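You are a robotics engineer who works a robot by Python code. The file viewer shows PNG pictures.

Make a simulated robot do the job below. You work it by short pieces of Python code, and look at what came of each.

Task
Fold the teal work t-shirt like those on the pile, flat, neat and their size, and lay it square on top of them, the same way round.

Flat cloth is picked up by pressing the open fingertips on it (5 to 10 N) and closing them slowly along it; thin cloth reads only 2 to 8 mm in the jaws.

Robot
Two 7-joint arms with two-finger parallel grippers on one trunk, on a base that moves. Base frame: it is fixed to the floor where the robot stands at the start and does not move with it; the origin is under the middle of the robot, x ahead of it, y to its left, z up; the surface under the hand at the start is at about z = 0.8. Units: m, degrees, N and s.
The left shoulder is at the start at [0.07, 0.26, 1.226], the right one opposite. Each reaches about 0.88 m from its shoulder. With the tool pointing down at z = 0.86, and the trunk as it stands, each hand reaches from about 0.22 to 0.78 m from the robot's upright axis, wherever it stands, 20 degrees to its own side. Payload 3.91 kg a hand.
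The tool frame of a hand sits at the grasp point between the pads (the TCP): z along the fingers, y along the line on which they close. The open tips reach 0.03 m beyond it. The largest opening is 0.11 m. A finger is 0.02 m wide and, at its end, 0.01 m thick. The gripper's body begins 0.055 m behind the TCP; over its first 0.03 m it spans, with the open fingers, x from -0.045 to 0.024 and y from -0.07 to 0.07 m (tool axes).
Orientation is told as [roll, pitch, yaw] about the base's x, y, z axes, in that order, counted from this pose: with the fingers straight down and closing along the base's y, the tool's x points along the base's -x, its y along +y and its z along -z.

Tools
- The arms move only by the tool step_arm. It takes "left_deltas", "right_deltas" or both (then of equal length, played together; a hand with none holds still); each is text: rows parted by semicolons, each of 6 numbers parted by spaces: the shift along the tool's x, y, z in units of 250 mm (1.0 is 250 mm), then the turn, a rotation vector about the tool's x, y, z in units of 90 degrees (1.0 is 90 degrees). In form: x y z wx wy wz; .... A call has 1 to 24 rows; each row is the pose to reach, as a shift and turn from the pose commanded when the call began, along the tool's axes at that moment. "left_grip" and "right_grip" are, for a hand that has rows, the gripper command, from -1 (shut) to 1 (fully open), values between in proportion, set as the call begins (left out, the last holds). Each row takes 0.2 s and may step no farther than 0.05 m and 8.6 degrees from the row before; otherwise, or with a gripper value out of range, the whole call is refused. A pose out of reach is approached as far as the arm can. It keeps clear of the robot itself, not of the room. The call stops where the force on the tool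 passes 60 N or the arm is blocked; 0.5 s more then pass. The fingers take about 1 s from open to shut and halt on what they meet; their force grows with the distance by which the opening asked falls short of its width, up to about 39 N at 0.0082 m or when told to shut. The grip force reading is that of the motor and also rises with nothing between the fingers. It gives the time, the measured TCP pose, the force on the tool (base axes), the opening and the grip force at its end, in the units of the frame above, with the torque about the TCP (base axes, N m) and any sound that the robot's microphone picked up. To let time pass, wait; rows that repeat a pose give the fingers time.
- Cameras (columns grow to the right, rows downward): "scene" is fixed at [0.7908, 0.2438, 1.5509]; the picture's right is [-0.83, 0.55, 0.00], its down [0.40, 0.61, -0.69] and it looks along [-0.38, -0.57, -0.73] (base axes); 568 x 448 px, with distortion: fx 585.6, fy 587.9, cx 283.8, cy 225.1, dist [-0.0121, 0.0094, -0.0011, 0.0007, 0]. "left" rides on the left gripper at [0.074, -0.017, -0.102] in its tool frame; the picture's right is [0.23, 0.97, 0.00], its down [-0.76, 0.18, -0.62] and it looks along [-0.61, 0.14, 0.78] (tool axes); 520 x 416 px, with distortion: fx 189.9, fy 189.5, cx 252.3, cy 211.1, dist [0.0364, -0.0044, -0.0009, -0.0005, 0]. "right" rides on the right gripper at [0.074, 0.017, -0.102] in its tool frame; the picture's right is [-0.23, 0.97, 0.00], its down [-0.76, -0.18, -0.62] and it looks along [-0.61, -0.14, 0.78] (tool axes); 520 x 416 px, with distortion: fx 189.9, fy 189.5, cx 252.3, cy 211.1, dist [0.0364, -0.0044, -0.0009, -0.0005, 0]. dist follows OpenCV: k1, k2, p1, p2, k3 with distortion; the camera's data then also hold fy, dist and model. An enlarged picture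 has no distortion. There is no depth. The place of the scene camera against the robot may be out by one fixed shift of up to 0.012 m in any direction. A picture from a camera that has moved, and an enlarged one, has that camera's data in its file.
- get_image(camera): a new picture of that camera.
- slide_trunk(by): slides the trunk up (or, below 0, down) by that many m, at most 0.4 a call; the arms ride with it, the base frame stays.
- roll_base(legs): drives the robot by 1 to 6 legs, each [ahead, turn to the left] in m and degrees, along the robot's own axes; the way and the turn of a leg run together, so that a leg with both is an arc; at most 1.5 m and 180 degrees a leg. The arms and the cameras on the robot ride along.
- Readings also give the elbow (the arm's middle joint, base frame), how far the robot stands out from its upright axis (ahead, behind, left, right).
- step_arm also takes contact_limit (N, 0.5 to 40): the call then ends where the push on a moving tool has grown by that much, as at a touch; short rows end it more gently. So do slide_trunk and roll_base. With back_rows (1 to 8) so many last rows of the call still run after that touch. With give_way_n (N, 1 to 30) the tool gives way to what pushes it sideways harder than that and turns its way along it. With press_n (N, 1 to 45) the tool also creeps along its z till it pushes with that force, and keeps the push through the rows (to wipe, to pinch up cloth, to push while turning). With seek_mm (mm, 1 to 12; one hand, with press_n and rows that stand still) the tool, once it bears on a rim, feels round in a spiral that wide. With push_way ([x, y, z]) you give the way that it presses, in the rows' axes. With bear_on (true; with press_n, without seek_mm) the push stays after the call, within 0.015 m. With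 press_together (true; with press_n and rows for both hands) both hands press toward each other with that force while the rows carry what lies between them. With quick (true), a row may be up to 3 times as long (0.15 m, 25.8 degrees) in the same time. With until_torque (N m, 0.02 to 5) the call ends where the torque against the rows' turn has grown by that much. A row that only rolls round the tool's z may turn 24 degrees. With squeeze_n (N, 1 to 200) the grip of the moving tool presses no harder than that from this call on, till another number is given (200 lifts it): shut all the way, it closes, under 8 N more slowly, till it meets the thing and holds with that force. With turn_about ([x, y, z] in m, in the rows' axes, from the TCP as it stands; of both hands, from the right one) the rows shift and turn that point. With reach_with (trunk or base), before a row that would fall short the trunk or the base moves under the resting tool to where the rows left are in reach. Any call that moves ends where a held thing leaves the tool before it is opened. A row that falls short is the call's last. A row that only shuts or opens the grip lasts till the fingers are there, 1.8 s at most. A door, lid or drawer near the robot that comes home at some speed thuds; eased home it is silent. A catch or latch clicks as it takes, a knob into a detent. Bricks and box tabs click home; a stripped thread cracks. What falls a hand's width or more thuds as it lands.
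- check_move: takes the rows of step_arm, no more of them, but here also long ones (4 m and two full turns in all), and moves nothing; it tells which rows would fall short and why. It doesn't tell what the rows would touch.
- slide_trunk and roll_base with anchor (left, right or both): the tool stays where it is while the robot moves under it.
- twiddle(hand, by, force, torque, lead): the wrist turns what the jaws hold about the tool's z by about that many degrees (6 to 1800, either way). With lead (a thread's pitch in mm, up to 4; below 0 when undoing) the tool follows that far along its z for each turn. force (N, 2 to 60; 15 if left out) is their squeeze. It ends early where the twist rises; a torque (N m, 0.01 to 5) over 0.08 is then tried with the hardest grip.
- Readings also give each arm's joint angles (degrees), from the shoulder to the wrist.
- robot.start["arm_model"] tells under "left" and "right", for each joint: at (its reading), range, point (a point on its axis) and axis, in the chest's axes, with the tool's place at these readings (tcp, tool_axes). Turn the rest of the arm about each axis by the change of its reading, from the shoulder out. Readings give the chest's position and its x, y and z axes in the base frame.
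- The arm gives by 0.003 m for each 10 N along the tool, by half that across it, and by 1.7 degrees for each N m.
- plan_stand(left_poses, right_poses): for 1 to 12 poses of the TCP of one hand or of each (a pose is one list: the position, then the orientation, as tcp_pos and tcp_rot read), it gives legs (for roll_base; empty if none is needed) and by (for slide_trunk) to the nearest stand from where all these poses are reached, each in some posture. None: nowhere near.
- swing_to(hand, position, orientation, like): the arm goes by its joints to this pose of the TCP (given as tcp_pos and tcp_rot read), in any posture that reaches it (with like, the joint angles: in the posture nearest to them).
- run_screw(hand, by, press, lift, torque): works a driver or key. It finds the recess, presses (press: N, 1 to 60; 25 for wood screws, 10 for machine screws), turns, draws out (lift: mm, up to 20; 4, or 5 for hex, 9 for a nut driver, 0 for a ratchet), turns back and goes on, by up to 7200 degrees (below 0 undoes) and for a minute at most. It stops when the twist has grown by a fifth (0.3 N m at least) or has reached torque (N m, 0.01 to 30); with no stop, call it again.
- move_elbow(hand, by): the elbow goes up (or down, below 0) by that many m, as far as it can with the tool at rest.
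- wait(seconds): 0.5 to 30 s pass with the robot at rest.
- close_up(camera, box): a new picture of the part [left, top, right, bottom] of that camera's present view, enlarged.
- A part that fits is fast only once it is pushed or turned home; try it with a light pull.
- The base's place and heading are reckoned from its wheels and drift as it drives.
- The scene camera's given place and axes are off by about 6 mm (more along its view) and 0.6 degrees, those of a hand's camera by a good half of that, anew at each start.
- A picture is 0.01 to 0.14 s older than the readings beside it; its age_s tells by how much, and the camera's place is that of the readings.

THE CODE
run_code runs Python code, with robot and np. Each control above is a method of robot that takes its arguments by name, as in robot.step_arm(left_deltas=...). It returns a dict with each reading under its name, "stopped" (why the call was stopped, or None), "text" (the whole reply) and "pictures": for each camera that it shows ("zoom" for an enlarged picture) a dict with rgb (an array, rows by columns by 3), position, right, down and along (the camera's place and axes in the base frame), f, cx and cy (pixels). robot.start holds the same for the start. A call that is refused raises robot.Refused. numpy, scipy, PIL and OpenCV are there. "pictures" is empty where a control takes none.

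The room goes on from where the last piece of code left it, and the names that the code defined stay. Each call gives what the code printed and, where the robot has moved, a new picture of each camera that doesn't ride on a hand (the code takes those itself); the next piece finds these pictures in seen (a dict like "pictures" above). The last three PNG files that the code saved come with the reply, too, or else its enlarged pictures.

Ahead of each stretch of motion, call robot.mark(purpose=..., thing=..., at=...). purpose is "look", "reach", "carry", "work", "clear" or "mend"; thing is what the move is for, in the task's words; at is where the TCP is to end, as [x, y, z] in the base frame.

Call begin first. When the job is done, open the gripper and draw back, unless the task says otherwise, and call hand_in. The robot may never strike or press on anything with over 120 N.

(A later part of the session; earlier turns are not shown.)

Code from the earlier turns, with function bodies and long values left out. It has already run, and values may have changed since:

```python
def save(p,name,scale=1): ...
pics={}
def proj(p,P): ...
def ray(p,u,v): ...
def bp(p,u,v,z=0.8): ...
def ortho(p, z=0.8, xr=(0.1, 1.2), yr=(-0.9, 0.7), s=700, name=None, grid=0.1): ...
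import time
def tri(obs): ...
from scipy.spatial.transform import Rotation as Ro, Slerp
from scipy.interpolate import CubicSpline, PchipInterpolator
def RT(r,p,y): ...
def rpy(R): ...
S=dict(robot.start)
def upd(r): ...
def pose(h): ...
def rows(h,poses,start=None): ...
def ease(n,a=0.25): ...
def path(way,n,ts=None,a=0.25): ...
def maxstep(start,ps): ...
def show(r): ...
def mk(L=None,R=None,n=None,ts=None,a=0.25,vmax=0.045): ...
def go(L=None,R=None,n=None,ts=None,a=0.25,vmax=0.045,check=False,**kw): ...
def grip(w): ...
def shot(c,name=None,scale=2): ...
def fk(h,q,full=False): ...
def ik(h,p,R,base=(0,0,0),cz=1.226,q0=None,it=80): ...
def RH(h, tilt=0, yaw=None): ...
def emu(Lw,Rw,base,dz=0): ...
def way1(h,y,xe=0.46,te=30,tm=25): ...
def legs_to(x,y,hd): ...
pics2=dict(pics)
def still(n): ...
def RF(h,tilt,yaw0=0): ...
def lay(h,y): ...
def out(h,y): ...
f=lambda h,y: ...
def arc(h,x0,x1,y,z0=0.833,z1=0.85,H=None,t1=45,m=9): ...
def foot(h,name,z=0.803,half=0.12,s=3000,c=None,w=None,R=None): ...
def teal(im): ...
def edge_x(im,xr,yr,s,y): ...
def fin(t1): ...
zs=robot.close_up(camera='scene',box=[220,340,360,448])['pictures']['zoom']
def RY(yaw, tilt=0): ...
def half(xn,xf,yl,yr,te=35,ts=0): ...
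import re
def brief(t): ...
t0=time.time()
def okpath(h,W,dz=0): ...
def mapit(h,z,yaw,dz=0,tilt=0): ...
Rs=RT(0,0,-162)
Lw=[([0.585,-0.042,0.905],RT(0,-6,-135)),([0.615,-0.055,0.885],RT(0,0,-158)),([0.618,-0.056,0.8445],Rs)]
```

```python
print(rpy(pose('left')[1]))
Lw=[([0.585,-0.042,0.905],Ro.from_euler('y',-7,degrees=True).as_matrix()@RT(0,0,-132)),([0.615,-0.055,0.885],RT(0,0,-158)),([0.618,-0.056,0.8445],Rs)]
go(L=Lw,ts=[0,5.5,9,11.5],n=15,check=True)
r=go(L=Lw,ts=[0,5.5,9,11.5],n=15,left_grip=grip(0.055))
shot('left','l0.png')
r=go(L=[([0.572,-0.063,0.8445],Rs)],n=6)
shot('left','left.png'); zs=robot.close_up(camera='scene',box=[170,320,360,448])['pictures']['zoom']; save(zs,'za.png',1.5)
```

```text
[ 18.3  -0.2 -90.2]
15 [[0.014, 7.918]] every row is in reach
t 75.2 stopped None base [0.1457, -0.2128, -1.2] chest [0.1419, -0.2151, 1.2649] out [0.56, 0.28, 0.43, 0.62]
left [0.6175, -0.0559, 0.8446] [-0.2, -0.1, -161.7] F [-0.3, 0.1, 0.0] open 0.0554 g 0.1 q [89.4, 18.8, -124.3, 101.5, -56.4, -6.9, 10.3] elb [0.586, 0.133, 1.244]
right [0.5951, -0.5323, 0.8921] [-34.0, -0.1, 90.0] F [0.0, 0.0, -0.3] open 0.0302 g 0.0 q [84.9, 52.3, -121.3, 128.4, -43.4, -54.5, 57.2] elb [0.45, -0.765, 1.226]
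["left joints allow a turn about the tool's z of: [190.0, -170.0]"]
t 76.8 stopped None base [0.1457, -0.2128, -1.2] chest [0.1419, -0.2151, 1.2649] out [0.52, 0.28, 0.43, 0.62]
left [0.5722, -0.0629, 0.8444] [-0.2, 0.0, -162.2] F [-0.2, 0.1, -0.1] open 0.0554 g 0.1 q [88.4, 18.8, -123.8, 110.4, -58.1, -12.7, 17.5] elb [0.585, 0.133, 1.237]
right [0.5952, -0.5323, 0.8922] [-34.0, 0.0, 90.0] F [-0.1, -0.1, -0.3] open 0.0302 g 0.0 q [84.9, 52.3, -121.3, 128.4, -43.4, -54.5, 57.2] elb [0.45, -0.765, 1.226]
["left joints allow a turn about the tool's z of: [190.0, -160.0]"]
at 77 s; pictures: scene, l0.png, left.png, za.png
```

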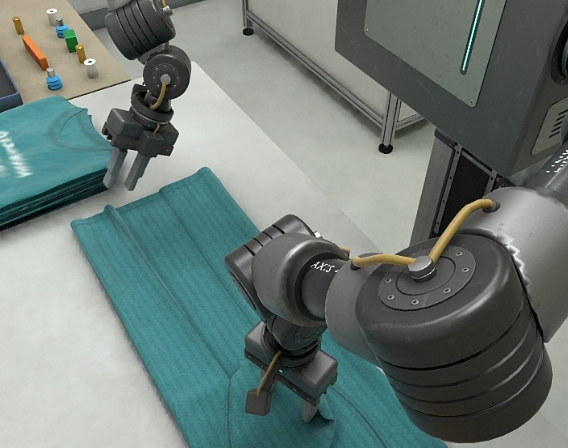

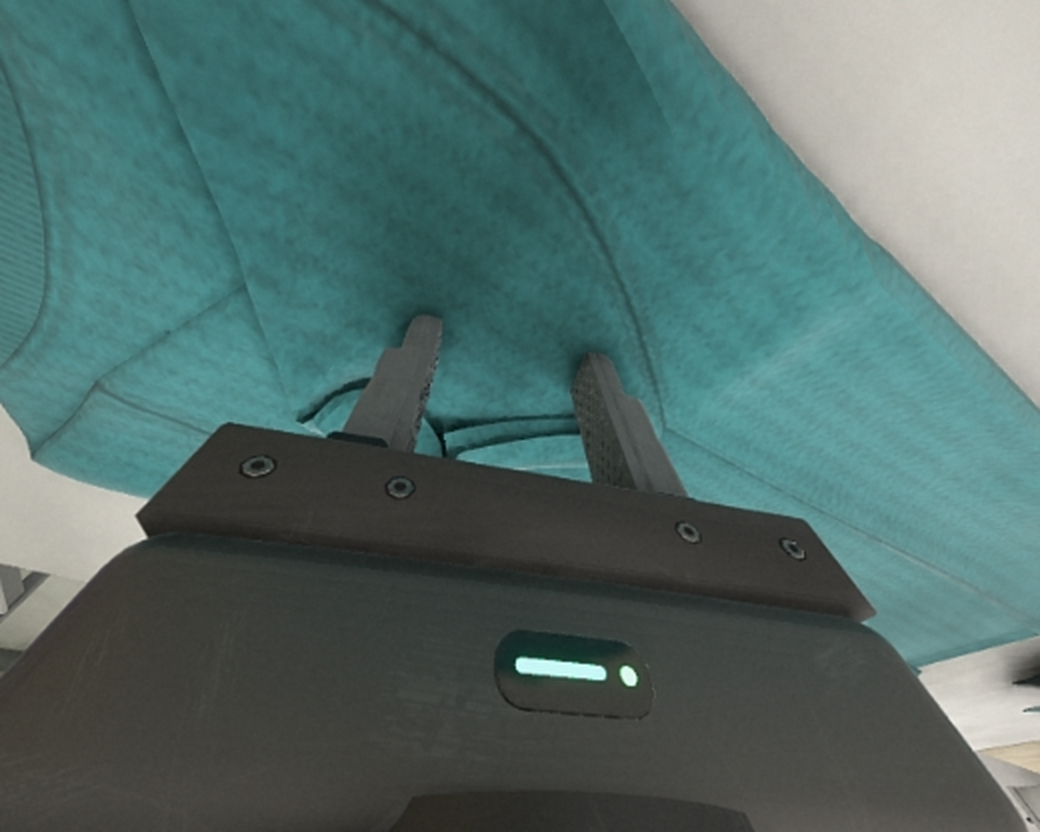

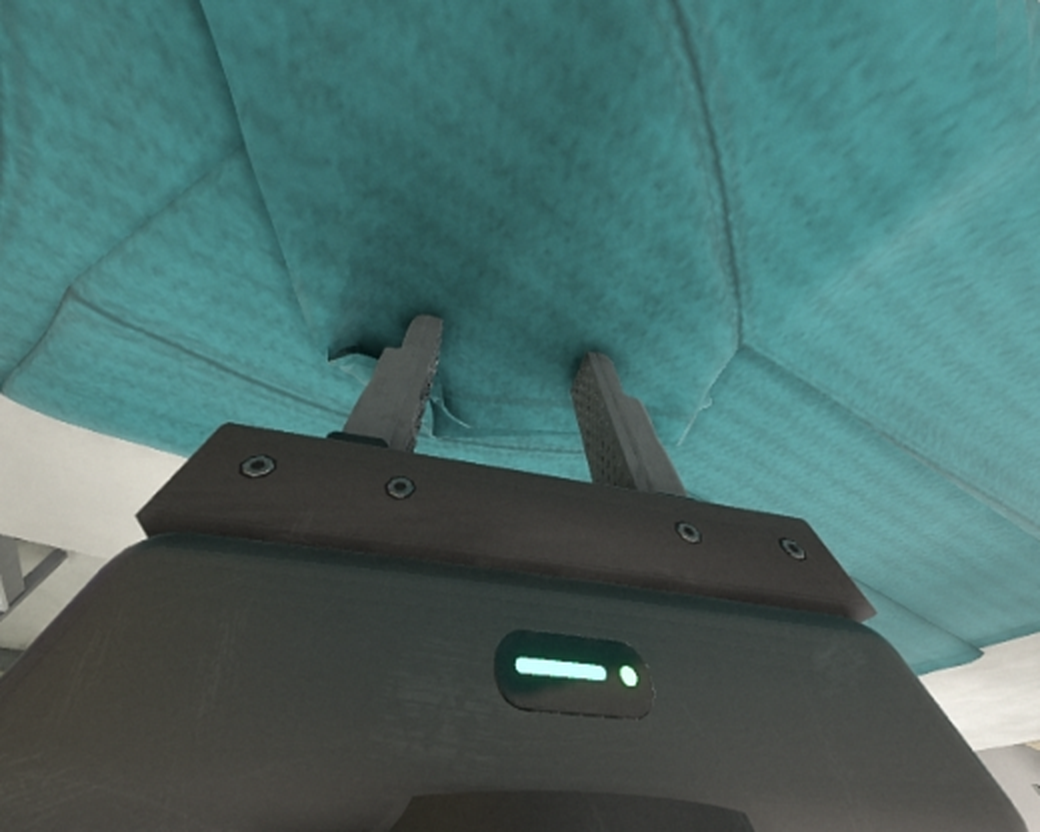

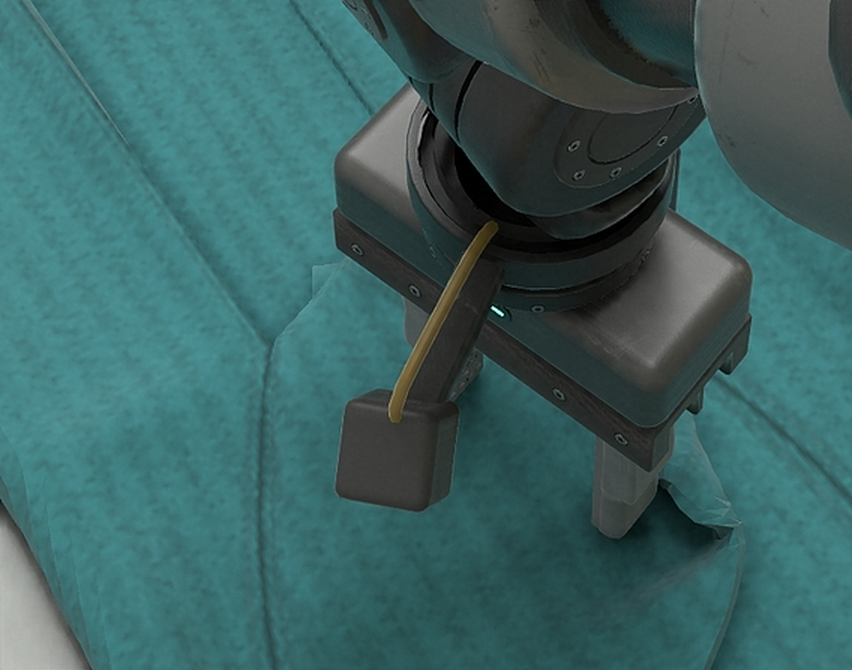

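```python
print('pitB',bp(zs,272/1.5,342/1.5,0.80).round(3))
robot.mark(purpose='work',thing='smooth the sleeve of the teal work t-shirt',at=[0.508,-0.058,0.8445])
Lw=[([0.54,-0.06,0.8445],Rs),([0.508,-0.057,0.846],Rs),([0.50,-0.057,0.875],Rs),([0.53,-0.06,0.96],RT(0,0,-170)),([0.57,-0.07,1.02],RT(0,0,-178))]
go(L=Lw,ts=[0,2,4,5.3,8,10],n=14,check=True)
r=go(L=Lw,ts=[0,2,4,5.3,8,10],n=14)
shot('left','left.png'); zs=robot.close_up(camera='scene',box=[170,320,360,448])['pictures']['zoom']; save(zs,'za.png',1.5)
ortho(pics['left'],z=0.808,xr=(0.38,0.78),yr=(-0.45,0.2),s=1600,name='o_left.png',grid=0.05)
```

```text
pitB [ 0.627 -0.14   0.8  ]
14 [[0.034, 3.531]] every row is in reach
t 80.0 stopped None base [0.1457, -0.2128, -1.2] chest [0.1419, -0.2151, 1.2661] out [0.52, 0.28, 0.44, 0.62]
left [0.57, -0.0692, 1.0203] [0.0, 0.0, -177.9] F [-0.2, 0.3, 0.2] open 0.0554 g 0.0 q [110.4, 21.4, -114.9, 124.7, -65.3, 6.2, 13.9] elb [0.564, 0.148, 1.38]
right [0.5951, -0.5322, 0.8922] [-34.0, 0.0, 90.0] F [-0.1, 0.1, -0.4] open 0.0302 g 0.0 q [84.7, 52.3, -121.3, 128.2, -43.0, -54.6, 56.8] elb [0.449, -0.765, 1.227]
["left joints allow a turn about the tool's z of: [180.0, -160.0]"]
at 80 s; pictures: scene, left.png, za.png, o_left.png
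```

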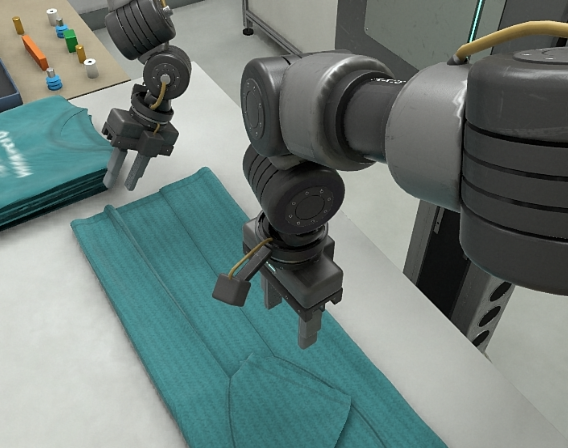

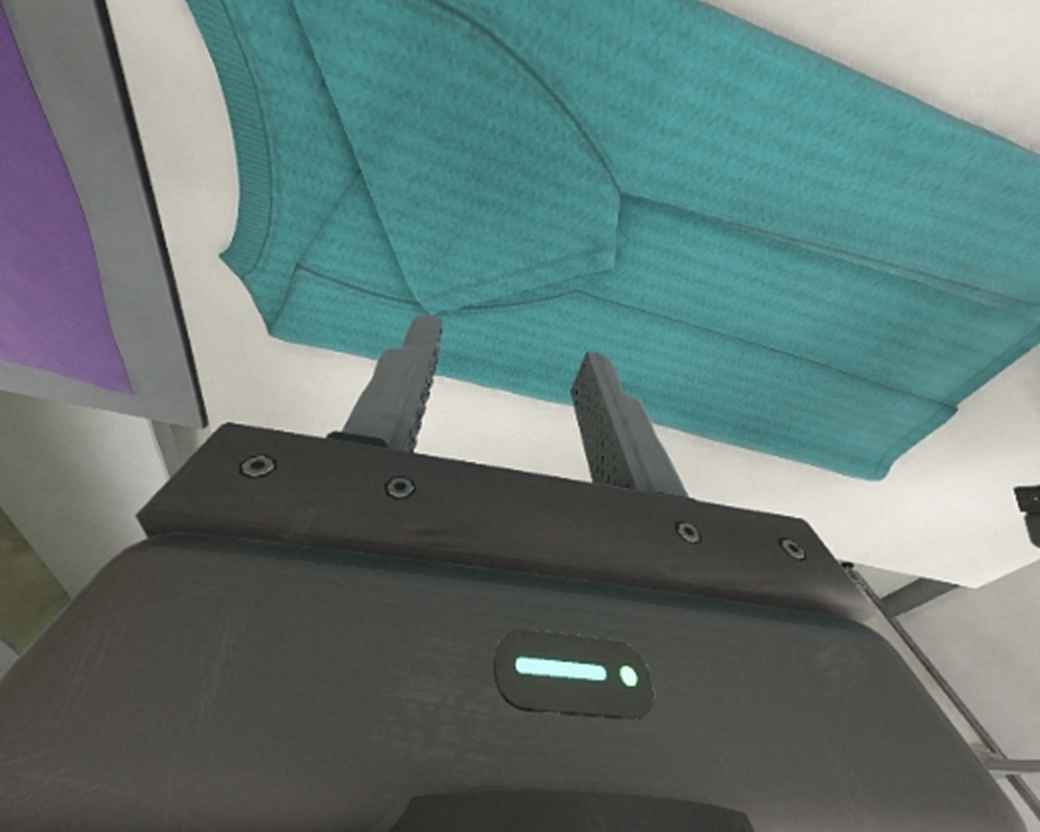

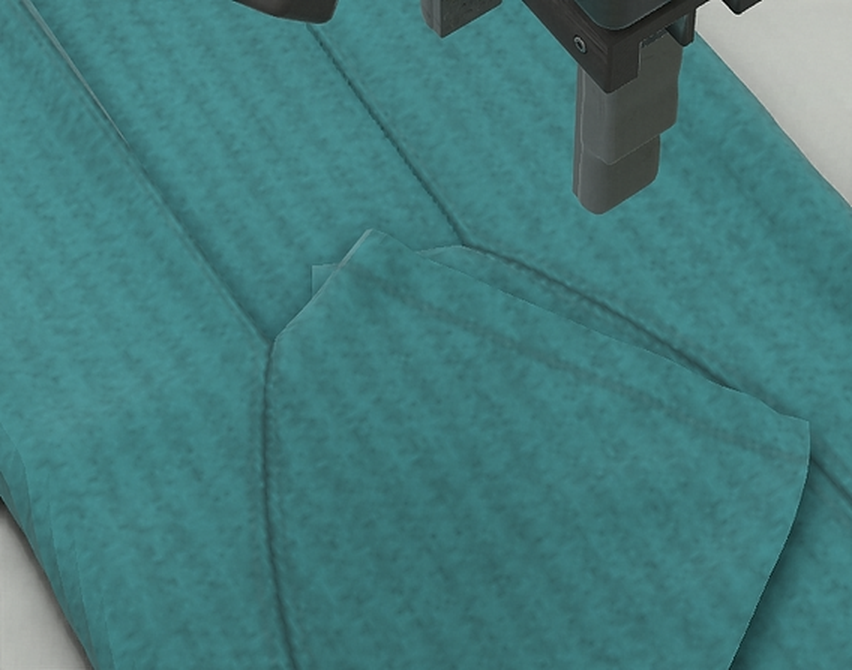

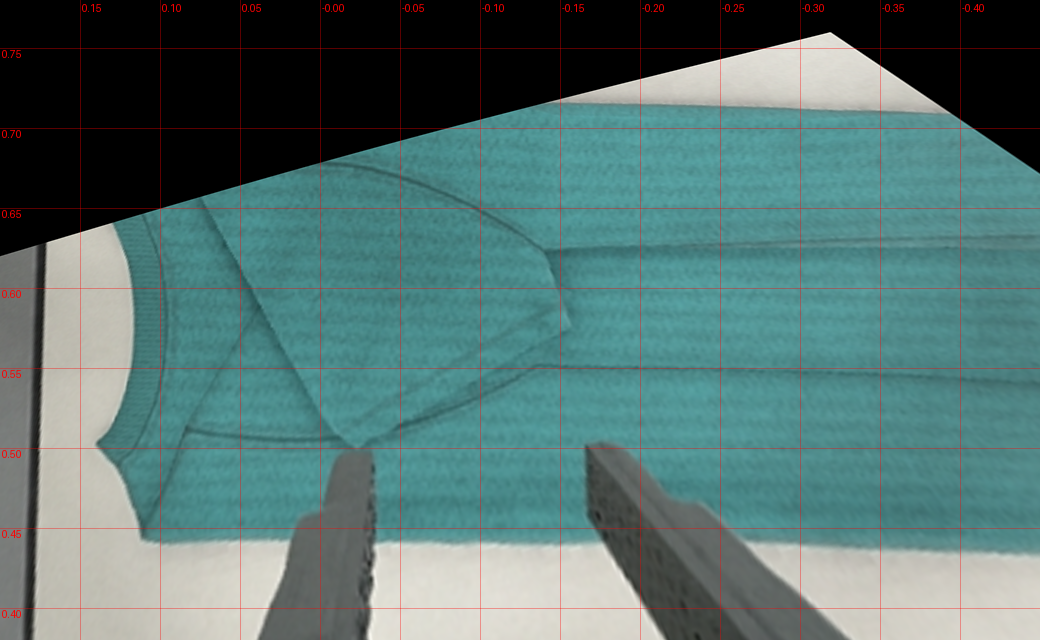

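```python
R1=RT(0,0,178)
Rw=[([0.635,-0.515,0.91],Ro.from_euler('y',-14,degrees=True).as_matrix()@RT(0,0,138)),([0.672,-0.497,0.885],RT(0,0,174)),([0.674,-0.495,0.8425],R1)]
go(R=Rw,ts=[0,6.5,11.3,13.5],check=True)
robot.mark(purpose='work',thing='smooth the flap of the teal work t-shirt',at=[0.60,-0.493,0.8415])
r=go(R=Rw,ts=[0,6.5,11.3,13.5],right_grip=grip(0.065))
shot('right','l0.png')
Rw=[([0.64,-0.494,0.8415],R1),([0.602,-0.493,0.8415],R1),([0.592,-0.493,0.87],R1),([0.63,-0.46,0.95],R1),([0.70,-0.40,1.02],R1)]
go(R=Rw,ts=[0,2.2,4.5,5.8,8,10.3],n=15,check=True)
r=go(R=Rw,ts=[0,2.2,4.5,5.8,8,10.3],n=15)
shot('right','right.png'); zs=robot.close_up(camera='scene',box=[50,140,250,300])['pictures']['zoom']; save(zs,'za.png',1.5)
```

```text
18 [[0.016, 7.904]] every row is in reach
t 84.1 stopped None base [0.1457, -0.2128, -1.2] chest [0.142, -0.2151, 1.268] out [0.64, 0.28, 0.44, 0.5]
left [0.5698, -0.0694, 1.0201] [0.0, 0.1, -177.9] F [-0.1, -0.1, 0.0] open 0.0554 g 0.1 q [110.7, 21.1, -115.8, 124.7, -64.5, 5.8, 14.0] elb [0.564, 0.146, 1.384]
right [0.6742, -0.4946, 0.8428] [0.0, 0.1, 178.4] F [-0.1, 0.1, 0.2] open 0.0653 g 0.0 q [88.8, 28.2, -124.4, 87.8, -54.9, 0.1, -29.6] elb [0.548, -0.64, 1.244]
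["right joints allow a turn about the tool's z of: [210.0, -150.0]"]
15 [[0.043, 0.165]] every row is in reach
t 88.3 stopped None base [0.1457, -0.2128, -1.2] chest [0.1419, -0.2151, 1.265] out [0.66, 0.28, 0.44, 0.43]
left [0.5698, -0.0694, 1.0201] [0.0, 0.1, -177.9] F [-0.2, -0.2, 0.1] open 0.0554 g 0.1 q [111.0, 21.1, -115.6, 124.8, -64.6, 6.3, 14.1] elb [0.563, 0.146, 1.383]
right [0.7004, -0.402, 1.0203] [-0.1, 0.0, 177.7] F [-0.1, 0.3, -0.1] open 0.0653 g 0.1 q [107.1, 18.9, -116.9, 91.5, -68.3, 15.6, -17.2] elb [0.559, -0.581, 1.359]
["right joints allow a turn about the tool's z of: [190.0, -160.0]"]
at 88 s; pictures: scene, l0.png, right.png, za.png
```

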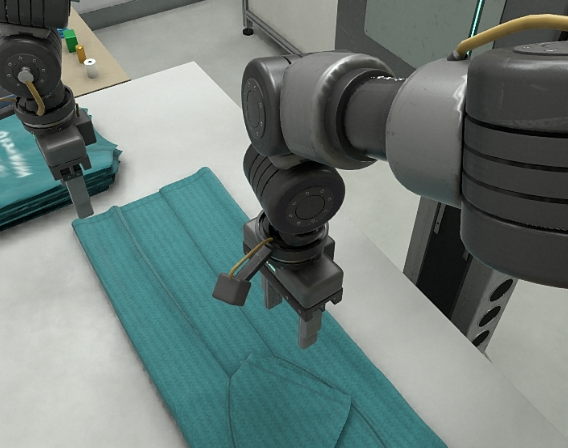

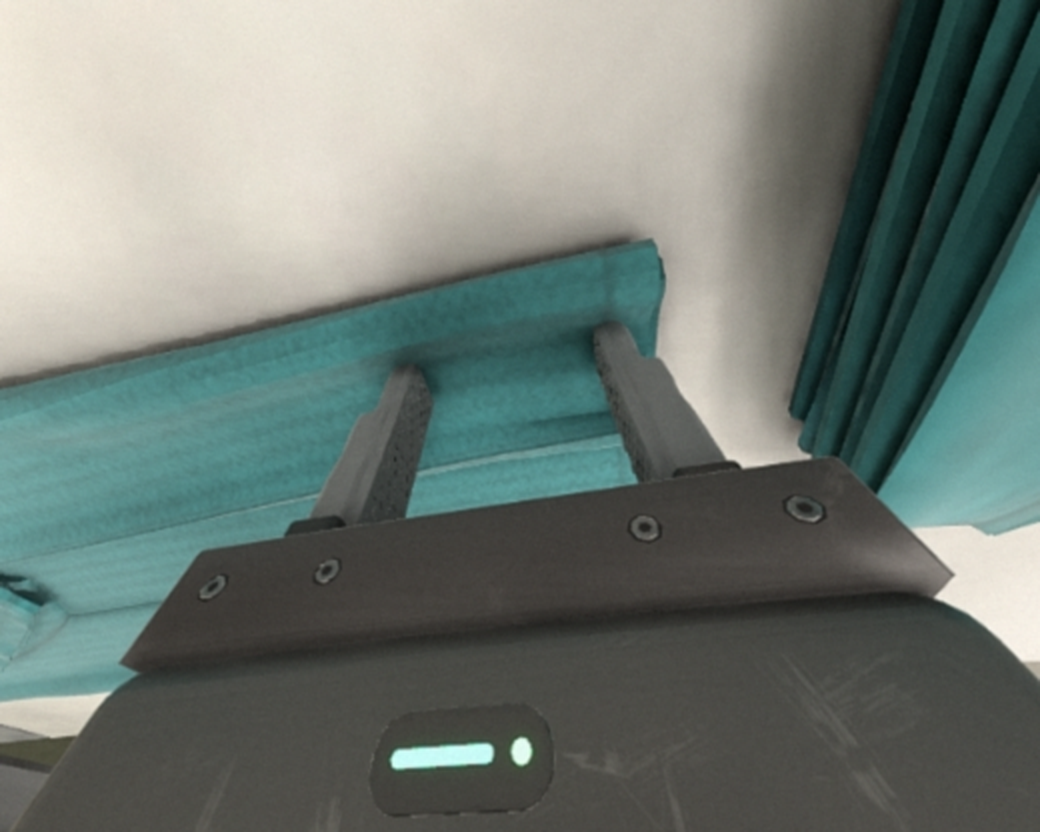

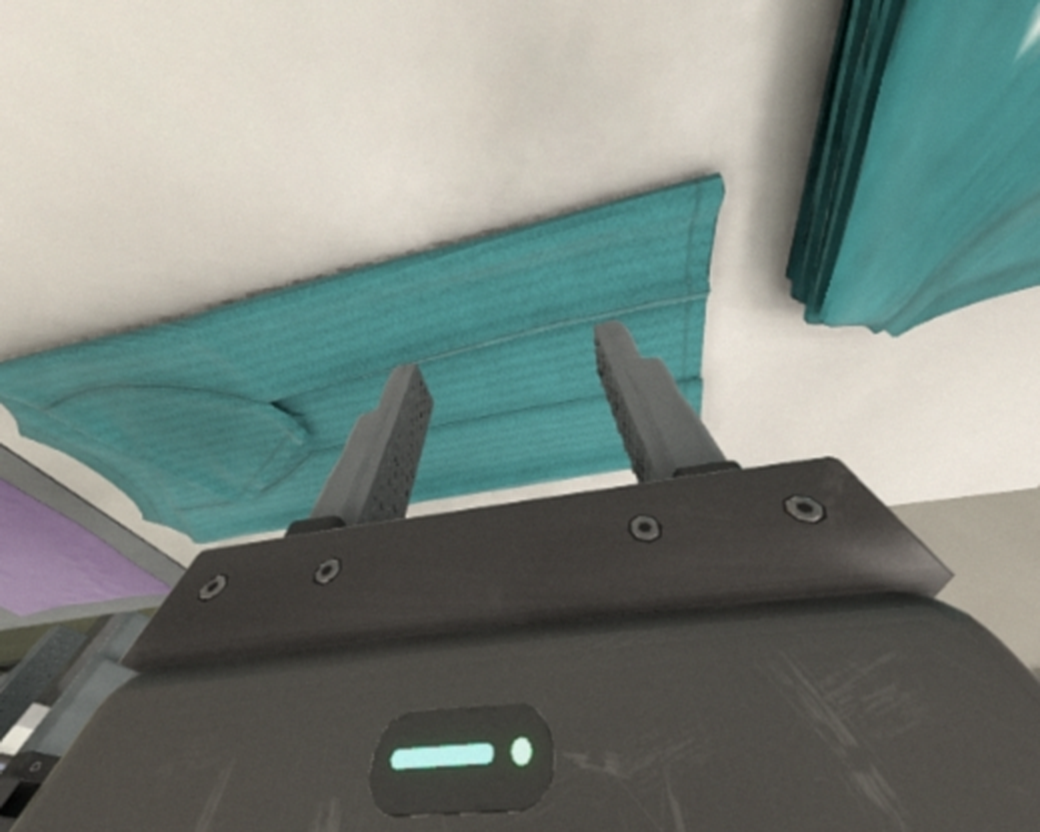

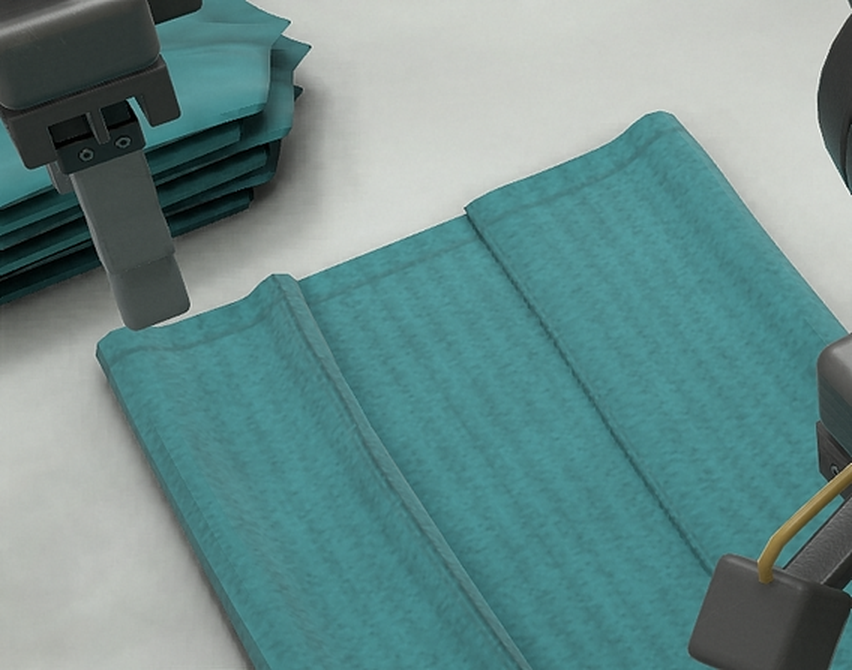

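```python
def pair(P,xn=0.460,xf=0.677):
    return [([xn+0.02*(y+0.53),y,z],RY(-180.5,t)) for y,z,t in P],[([xf+0.02*(y+0.53),y,z],RY(179.5,t)) for y,z,t in P]
def dense(P,m=3):
    P=np.array(P,float); t=np.arange(len(P)); return [tuple(x) for x in PchipInterpolator(t,P)(np.linspace(0,len(P)-1,(len(P)-1)*m+1))]
for base in[(0.115,-0.57,10),(0.115,-0.57,5),(0.115,-0.57,0),(0.09,-0.57,5)]:
  for dz in(0,0.08):
    for H,yl in((1.27,-0.57),(1.19,-0.61)):
        P=[(-0.53,0.95,0),(-0.53,0.83,0),(-0.55,1.0,0),(yl,H,0),(-0.52,1.16,0),(-0.42,1.11,0)]
        Lw,Rw=pair(dense(P,2))
        print(base,dz,H,brief(emu(Lw,Rw,base,dz)))
```

```text
(0.115, -0.57, 10) 0 1.27 every row is in reach
(0.115, -0.57, 10) 0 1.19 every row is in reach
(0.115, -0.57, 10) 0.08 1.27 every row is in reach
(0.115, -0.57, 10) 0.08 1.19 every row is in reach
(0.115, -0.57, 5) 0 1.27 right : row 11 (row 11: the arm would meet the robot's body; short by 0.028 m and 0.0 degrees; no clear posture reaches the last p
(0.115, -0.57, 5) 0 1.19 right : row 11 (row 11: the arm would meet the robot's body; short by 0.029 m and 0.0 degrees; no clear posture reaches the last p
(0.115, -0.57, 5) 0.08 1.27 right : row 11 (row 11: joint 2 at its end ; short by 0.015 m and 0.0 degrees; no clear posture reaches the last pose from here; i
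(0.115, -0.57, 5) 0.08 1.19 right : row 11 (row 11: joint 2 at its end ; short by 0.015 m and 0.0 degrees; no clear posture reaches the last pose from here; i
(0.115, -0.57, 0) 0 1.27 right : row 10, 11 (row 10: the arm would meet the robot's body; short by 0.018 m and 0.0 degrees; no clear posture reaches the la
(0.115, -0.57, 0) 0 1.19 right : row 10, 11 (row 10: the arm would meet the robot's body; short by 0.027 m and 0.0 degrees; no clear posture reaches the la
(0.115, -0.57, 0) 0.08 1.27 right : row 3, 11 (row 3: joint 2, 3 at its end ; short by 0.019 m and 0.0 degrees; no clear posture reaches the last pose from he
(0.115, -0.57, 0) 0.08 1.19 right : row 3, 10, 11 (row 3: joint 2, 3 at its end ; short by 0.019 m and 0.0 degrees; no clear posture reaches the last pose fro
(0.09, -0.57, 5) 0 1.27 right : row 11 (row 11: the arm would meet the robot's body; short by 0.045 m and 0.0 degrees; no clear posture reaches the last p
(0.09, -0.57, 5) 0 1.19 right : row 11 (row 11: the arm would meet the robot's body; short by 0.052 m and 0.0 degrees; no clear posture reaches the last p
(0.09, -0.57, 5) 0.08 1.27 right : row 11 (row 11: joint 2 at its end ; short by 0.031 m and 0.0 degrees; no clear posture reaches the last pose from here; i
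(0.09, -0.57, 5) 0.08 1.19 right : row 11 (row 11: joint 2 at its end ; short by 0.034 m and 0.0 degrees; no clear posture reaches the last pose from here; i
at 88 s; pictures: scene
```

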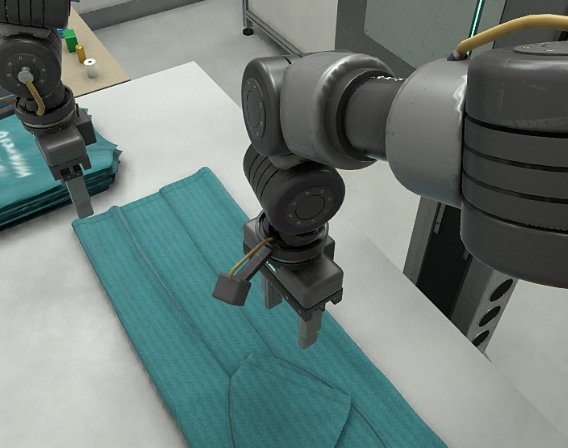

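```python
for base in[(0.115,-0.57,35),(0.115,-0.57,42),(0.17,-0.545,32),(0.17,-0.545,38),(0.19,-0.535,36)]:
  for dz in(0,-0.06):
        P=[(-0.42,1.11,0),(-0.32,1.04,0),(-0.25,0.95,0),(-0.21,0.86,0),(-0.15,0.85,0)]
        Lw,Rw=pair(dense(P,2))
        print(base,dz,brief(emu(Lw,Rw,base,dz)))
# column and chest size from the scene picture
sc=shot('scene')
for u,v in((497,203),(335,50)):
    print([bp(sc,u,v,z).round(3) for z in(1.0,1.05,1.1,1.15)])
z=robot.close_up(camera='scene',box=[360,100,568,380])['pictures']['zoom']; save(z,'za.png',1.5)
save(pics2['scene'],'zb.png',2)
```

```text
(0.115, -0.57, 35) 0 right : row 7, 8, 9 (row 7: joint 3 at its end ; short by 0.039 m and 0.0 degrees; no clear posture reaches the last pose from her
(0.115, -0.57, 35) -0.06 right : row 7, 8, 9 (row 7: joint 3 at its end ; short by 0.02 m and 0.0 degrees; no clear posture reaches the last pose from here
(0.115, -0.57, 42) 0 right : row 8, 9 (row 8: joint 3 at its end ; short by 0.018 m and 0.0 degrees; the last pose is in reach with the trunk moved by 
(0.115, -0.57, 42) -0.06 right : row 9 (row 9: joint 3 at its end ; short by 0.035 m and 0.0 degrees; another posture of the arm reaches the last pose
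(0.17, -0.545, 32) 0 right : row 8, 9 (row 8: joint 2, 3 at its end ; short by 0.017 m and 0.0 degrees; no clear posture reaches the last pose from her
(0.17, -0.545, 32) -0.06 right : row 8, 9 (row 8: joint 2, 3 at its end ; short by 0.004 m and 0.0 degrees; no clear posture reaches the last pose from her
(0.17, -0.545, 38) 0 right : row 9 (row 9: joint 2, 3 at its end ; short by 0.017 m and 0.0 degrees; another posture of the arm reaches the last pose
(0.17, -0.545, 38) -0.06 every row is in reach
(0.19, -0.535, 36) 0 right : row 9 (row 9: joint 2, 3 at its end ; short by 0.008 m and 0.0 degrees; another posture of the arm reaches the last pose
(0.19, -0.535, 36) -0.06 every row is in reach
[array([ 0.244, -0.064,  1.   ]), array([ 0.293, -0.036,  1.05 ]), array([ 0.343, -0.008,  1.1  ]), array([0.393, 0.02 , 1.15 ])]
[array([ 0.189, -0.496,  1.   ]), array([ 0.244, -0.429,  1.05 ]), array([ 0.299, -0.362,  1.1  ]), array([ 0.353, -0.295,  1.15 ])]
at 88 s; pictures: scene, za.png, zb.png
```

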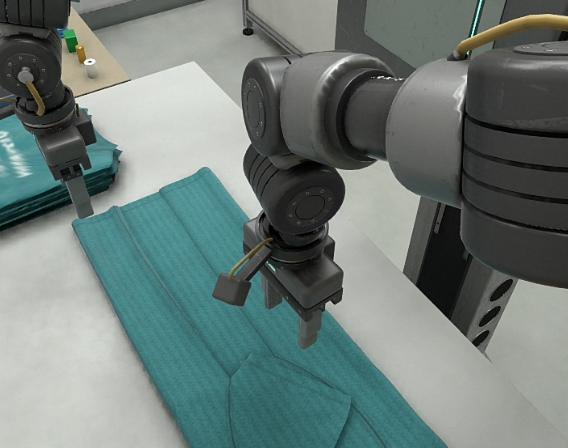

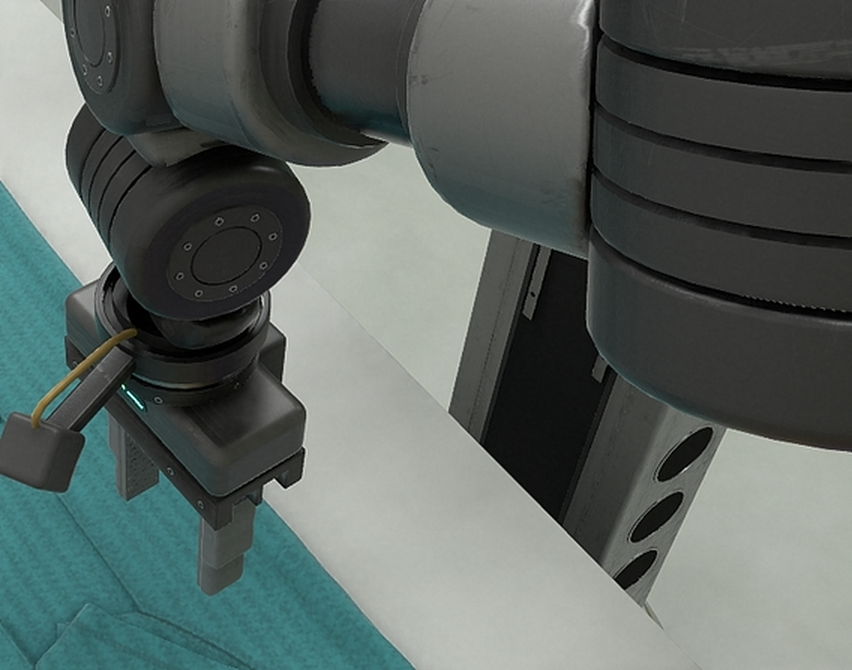

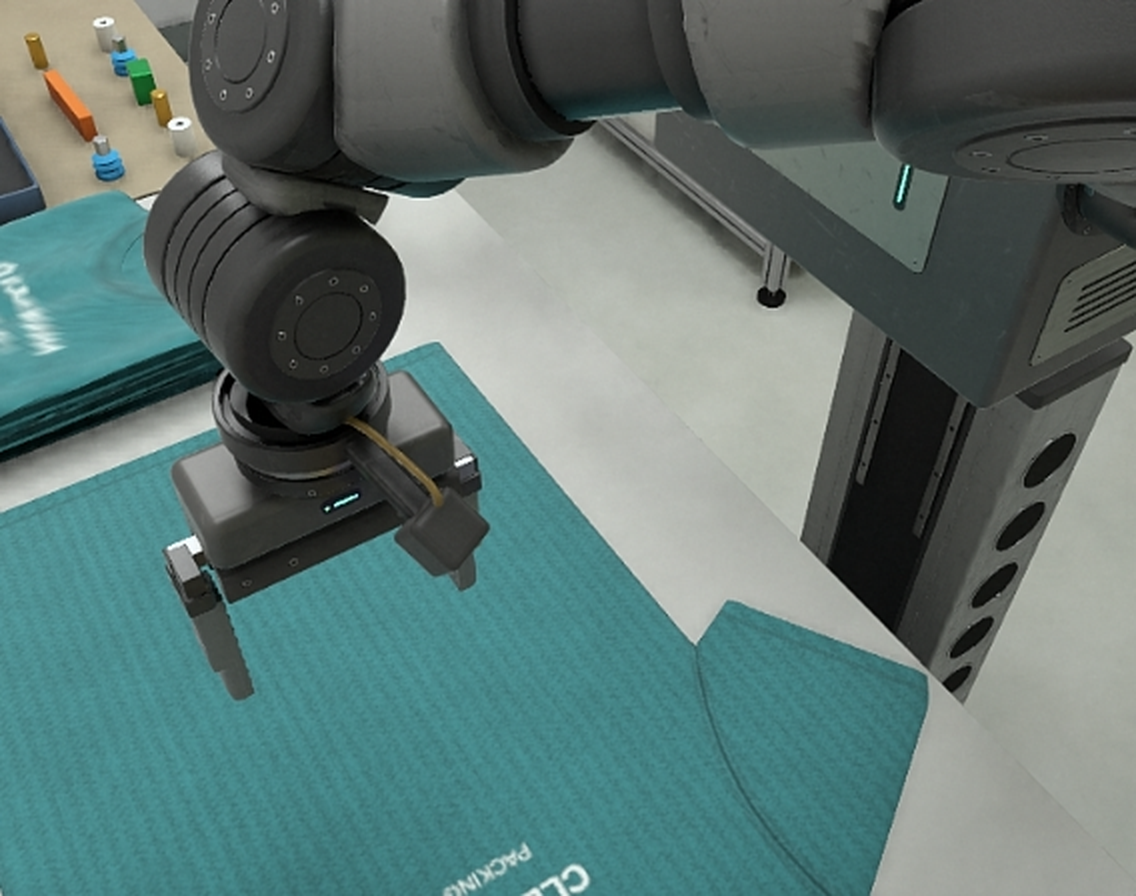

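```python
for dz in(-0.06,-0.04):
    for H,yl in((1.27,-0.57),(1.22,-0.59),(1.19,-0.61)):
        P=[(-0.53,0.95,0),(-0.53,0.83,0),(-0.55,1.0,0),(yl,H,0),(-0.52,1.16,0),(-0.42,1.11,0)]
        Lw,Rw=pair(dense(P,2)); print(dz,H,brief(emu(Lw,Rw,(0.115,-0.57,10),dz)))
b=S['robot x, y, heading']; dx,dy=b[0]-0.115,b[1]+0.57; a=np.degrees(np.arctan2(dy,dx))
lg=[[0,float(a-b[2])],[-float(np.hypot(dx,dy)),0],[0,float(10-a)]]; print(lg)
robot.mark(purpose='reach',thing='hem of the teal work t-shirt',at=[0.69,-0.65,1.02])
r=upd(robot.roll_base(legs=lg)); show(r)
shot('left','left.png'); shot('right','right.png')
```

```text
-0.06 1.27 every row is in reach
-0.06 1.22 every row is in reach
-0.06 1.19 every row is in reach
-0.04 1.27 every row is in reach
-0.04 1.22 every row is in reach
-0.04 1.19 every row is in reach
[[0, 86.28771424477337], [-0.3585168475818117, 0], [0, -75.08771424477337]]
t 97.6 stopped None base [0.1048, -0.5744, 8.7] chest [0.1036, -0.5735, 1.265] out [0.66, 0.28, 0.44, 0.43]
left [0.5004, -0.3569, 1.02] [0.1, 0.1, -168.0] F [-0.1, -0.1, 0.0] open 0.0554 g 0.0 q [111.0, 21.1, -115.5, 124.8, -64.7, 6.3, 14.1] elb [0.457, -0.146, 1.382]
right [0.6859, -0.6623, 1.0204] [0.0, -0.1, -172.4] F [0.0, 0.3, 0.1] open 0.0653 g 0.0 q [107.0, 18.9, -116.8, 91.4, -68.4, 15.7, -17.3] elb [0.577, -0.863, 1.359]
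at 98 s; pictures: scene, left.png, right.png
```

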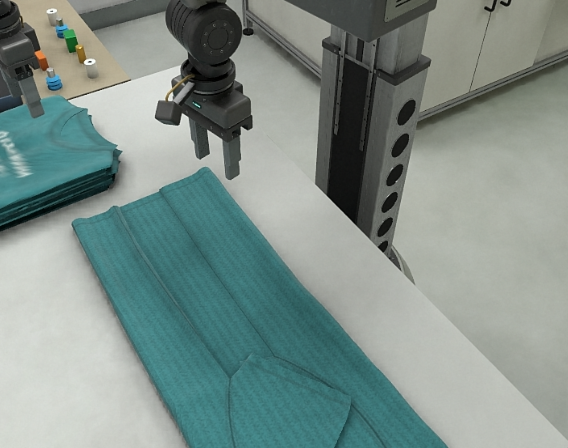

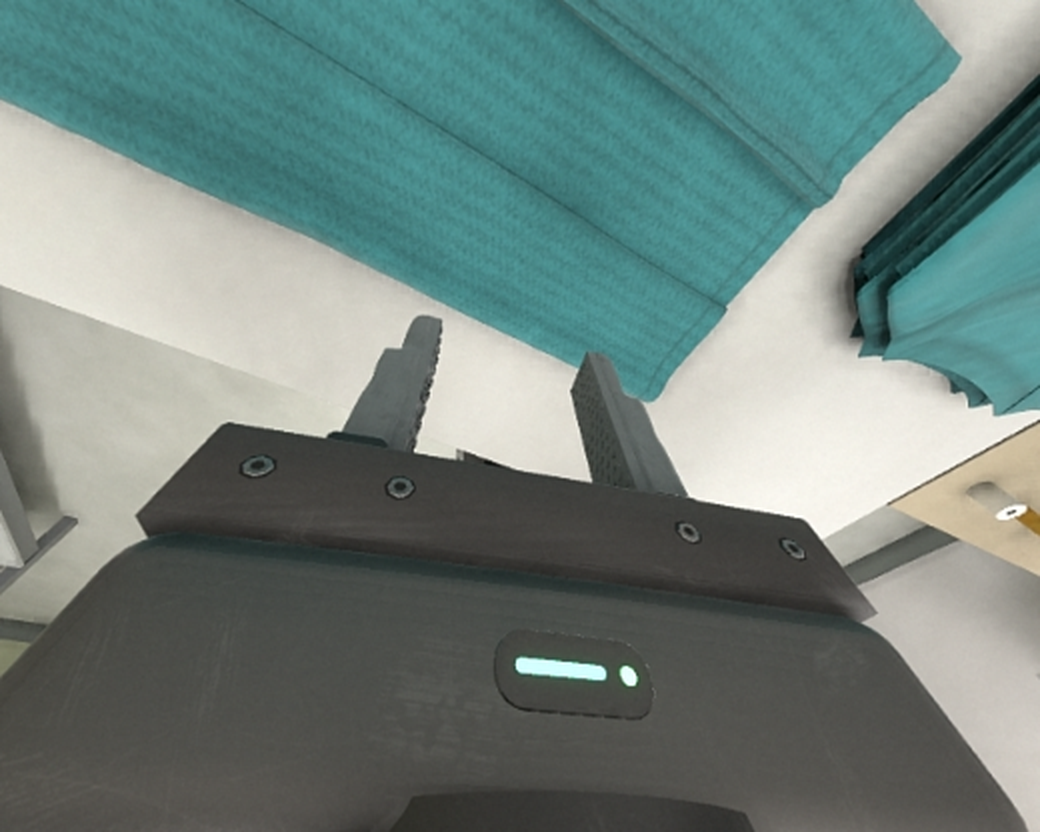

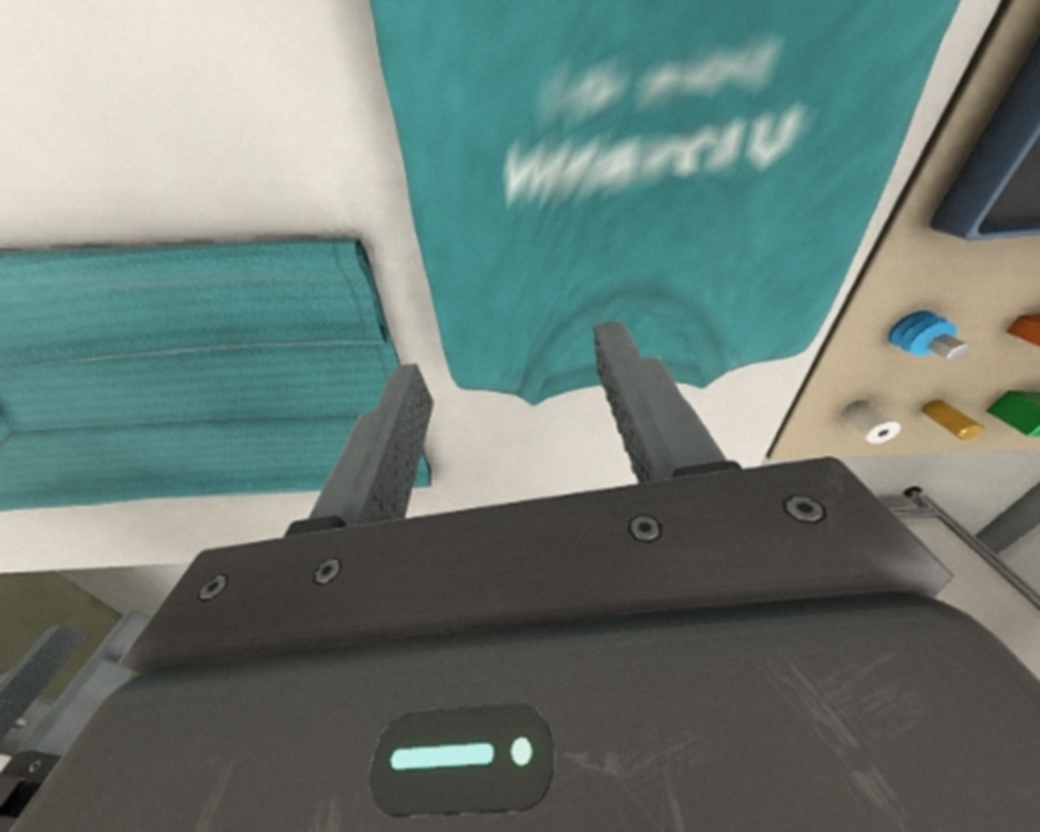

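```python
pics5=dict(pics)
ortho(pics['left'],z=0.808,xr=(0.35,0.78),yr=(-0.7,-0.2),s=2000,name='o_left.png',grid=0.05)
ortho(pics['right'],z=0.808,xr=(0.35,0.78),yr=(-0.7,-0.2),s=2000,name='o_right.png',grid=0.05)
ortho(pics['right'],z=0.855,xr=(0.5,0.9),yr=(-1.05,-0.55),s=2000,name='o_r2.png',grid=0.05)
print('tipL',tri([(pics['right'],535/2,405/2),(pics['left'],884/2,358/2)]))
print('cornerL',tri([(pics['right'],457/2,387/2),(pics['left'],890/2,288/2)]))
print('case corner',bp(pics['right'],932/2,226/2,0.80).round(3),bp(pics['right'],1040/2,35/2,0.80).round(3),'tan edge',bp(pics['right'],768/2,457/2,0.8).round(3),bp(pics['right'],1003/2,0,0.8).round(3))
```

```text
tipL (array([ 0.556 , -0.6764,  0.839 ]), array([0.0017, 0.0017]))
cornerL (array([ 0.5925, -0.6107,  0.8524]), array([0.0031, 0.0031]))
case corner [ 0.661 -0.981  0.8  ] [ 0.76  -0.981  0.8  ] tan edge [ 0.424 -0.942  0.8  ] [ 0.778 -0.95   0.8  ]
at 98 s; pictures: o_left.png, o_right.png, o_r2.png
```

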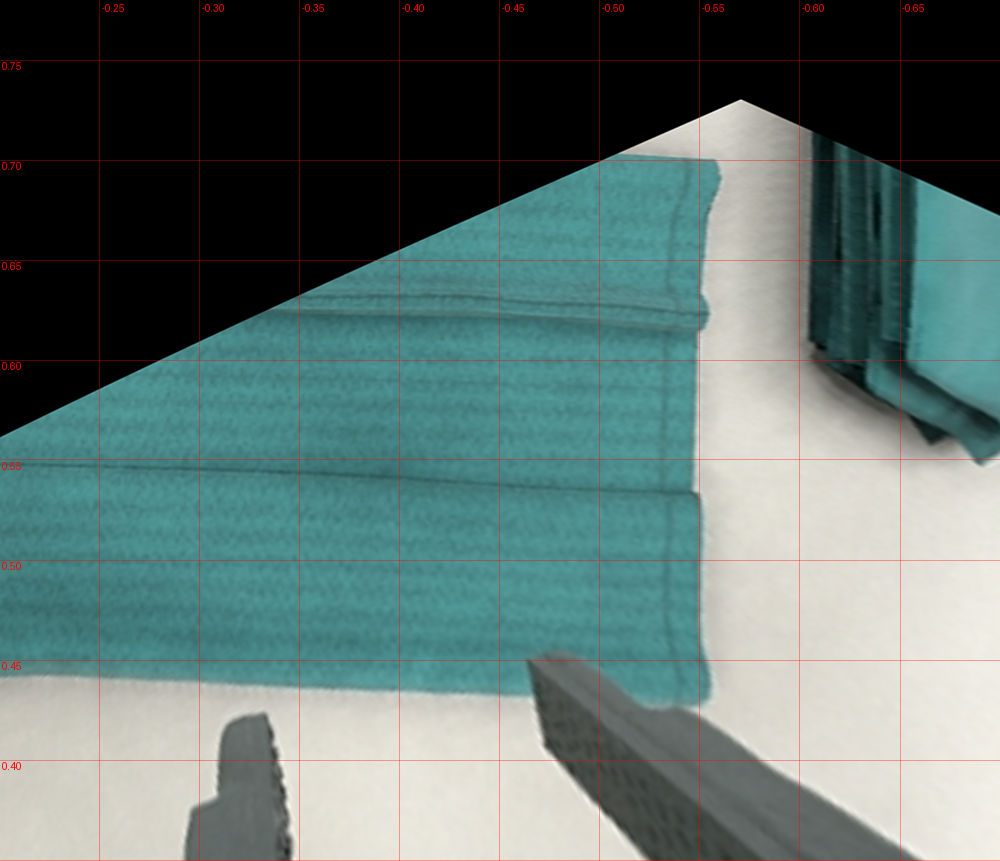

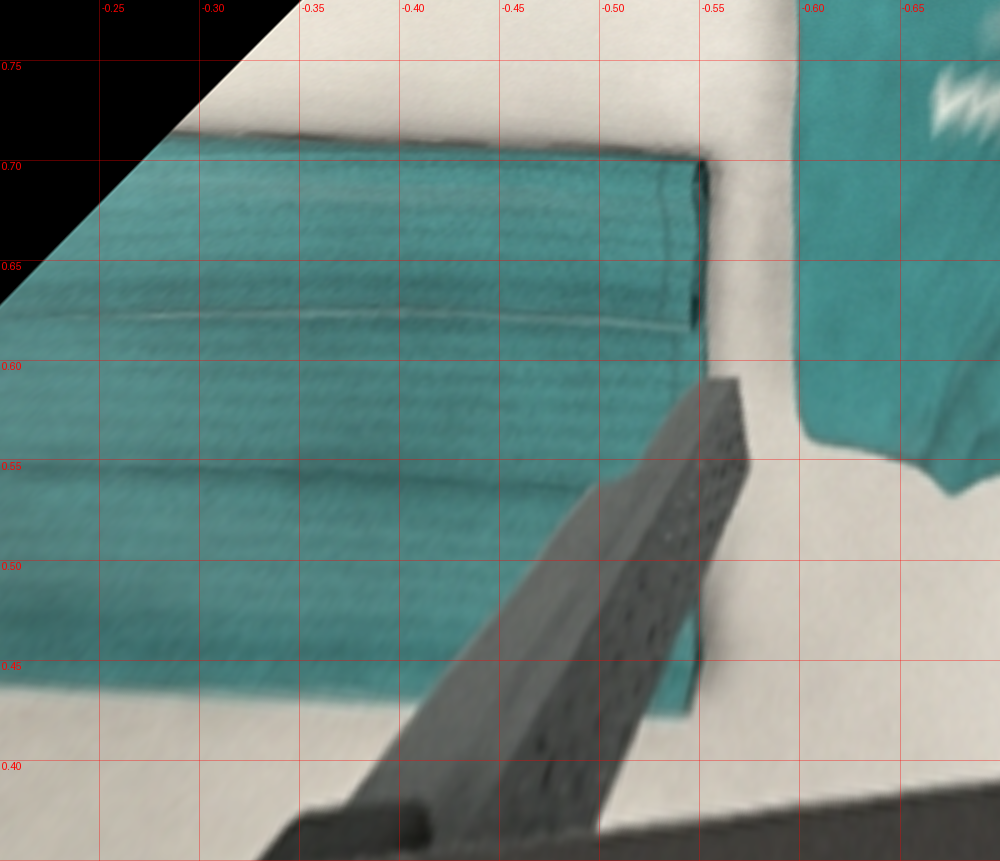

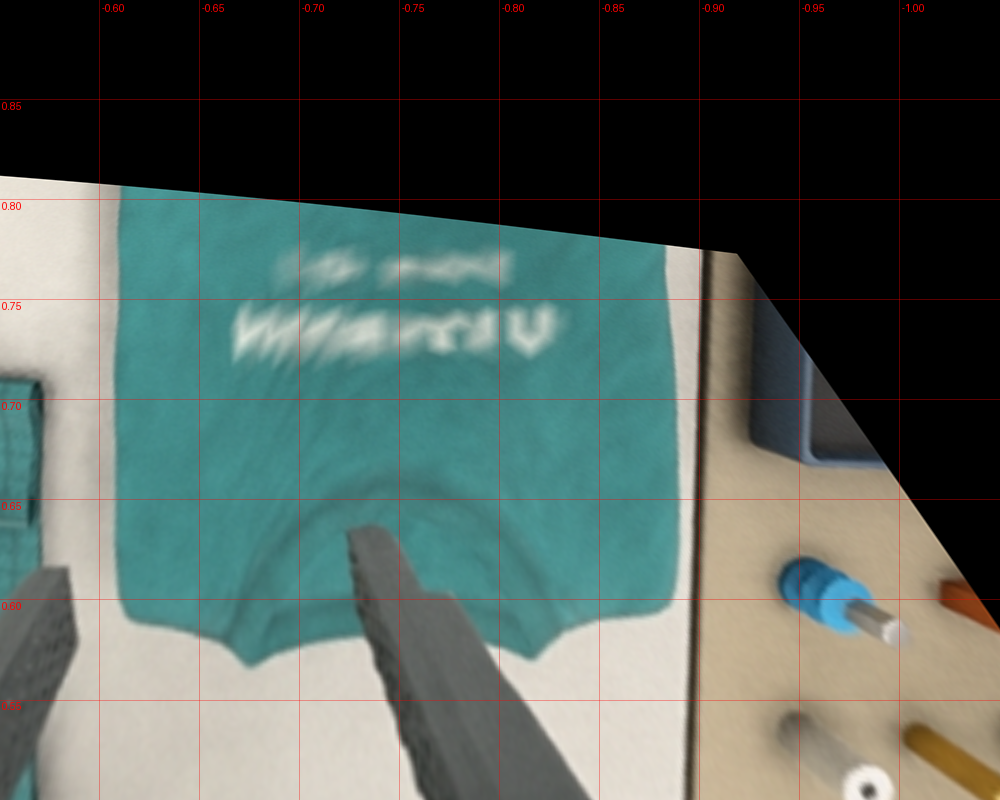

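```python
robot.mark(purpose='reach',thing='hem of the teal work t-shirt',at=[0.677,-0.521,0.85])
r=upd(robot.slide_trunk(by=-0.06)); 
RLh=RT(0,0,-181.5); RRh=RT(0,0,178.5)
Lw=[([0.46,-0.505,0.90],RT(0,0,-180)),([0.457,-0.515,0.853],RLh)]
Rw=[([0.678,-0.532,0.91],RT(0,0,180)),([0.677,-0.521,0.853],RRh)]
go(L=Lw,R=Rw,ts=[0,3,4.5],n=9,check=True)
r=go(L=Lw,R=Rw,ts=[0,3,4.5],n=9,left_grip=grip(0.044),right_grip=grip(0.044))
shot('left'); shot('right'); foot('left','fl.png',z=0.808); foot('right','fr.png',z=0.808)
```

```text
9 [[0.044, 2.625], [0.037, 1.663]] every row is in reach
t 101.2 stopped None base [0.1048, -0.5744, 8.8] chest [0.1035, -0.5743, 1.2048] out [0.67, 0.28, 0.32, 0.32]
left [0.4569, -0.5153, 0.8524] [-0.1, -0.1, 178.7] F [0.1, -0.2, -0.2] open 0.0443 g 0.0 q [96.1, -6.1, -117.0, 114.5, -62.3, -5.3, 17.8] elb [0.512, -0.317, 1.23]
right [0.6772, -0.5211, 0.8528] [0.0, -0.2, 178.7] F [-0.1, 0.3, -0.1] open 0.0443 g 0.0 q [92.5, -2.8, -117.4, 67.4, -65.2, 12.7, -7.6] elb [0.577, -0.718, 1.207]
["left joints allow a turn about the tool's z of: [190.0, -150.0]", "right joints allow a turn about the tool's z of: [190.0, -180.0]"]
at 101 s; pictures: scene, fl.png, fr.png
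```

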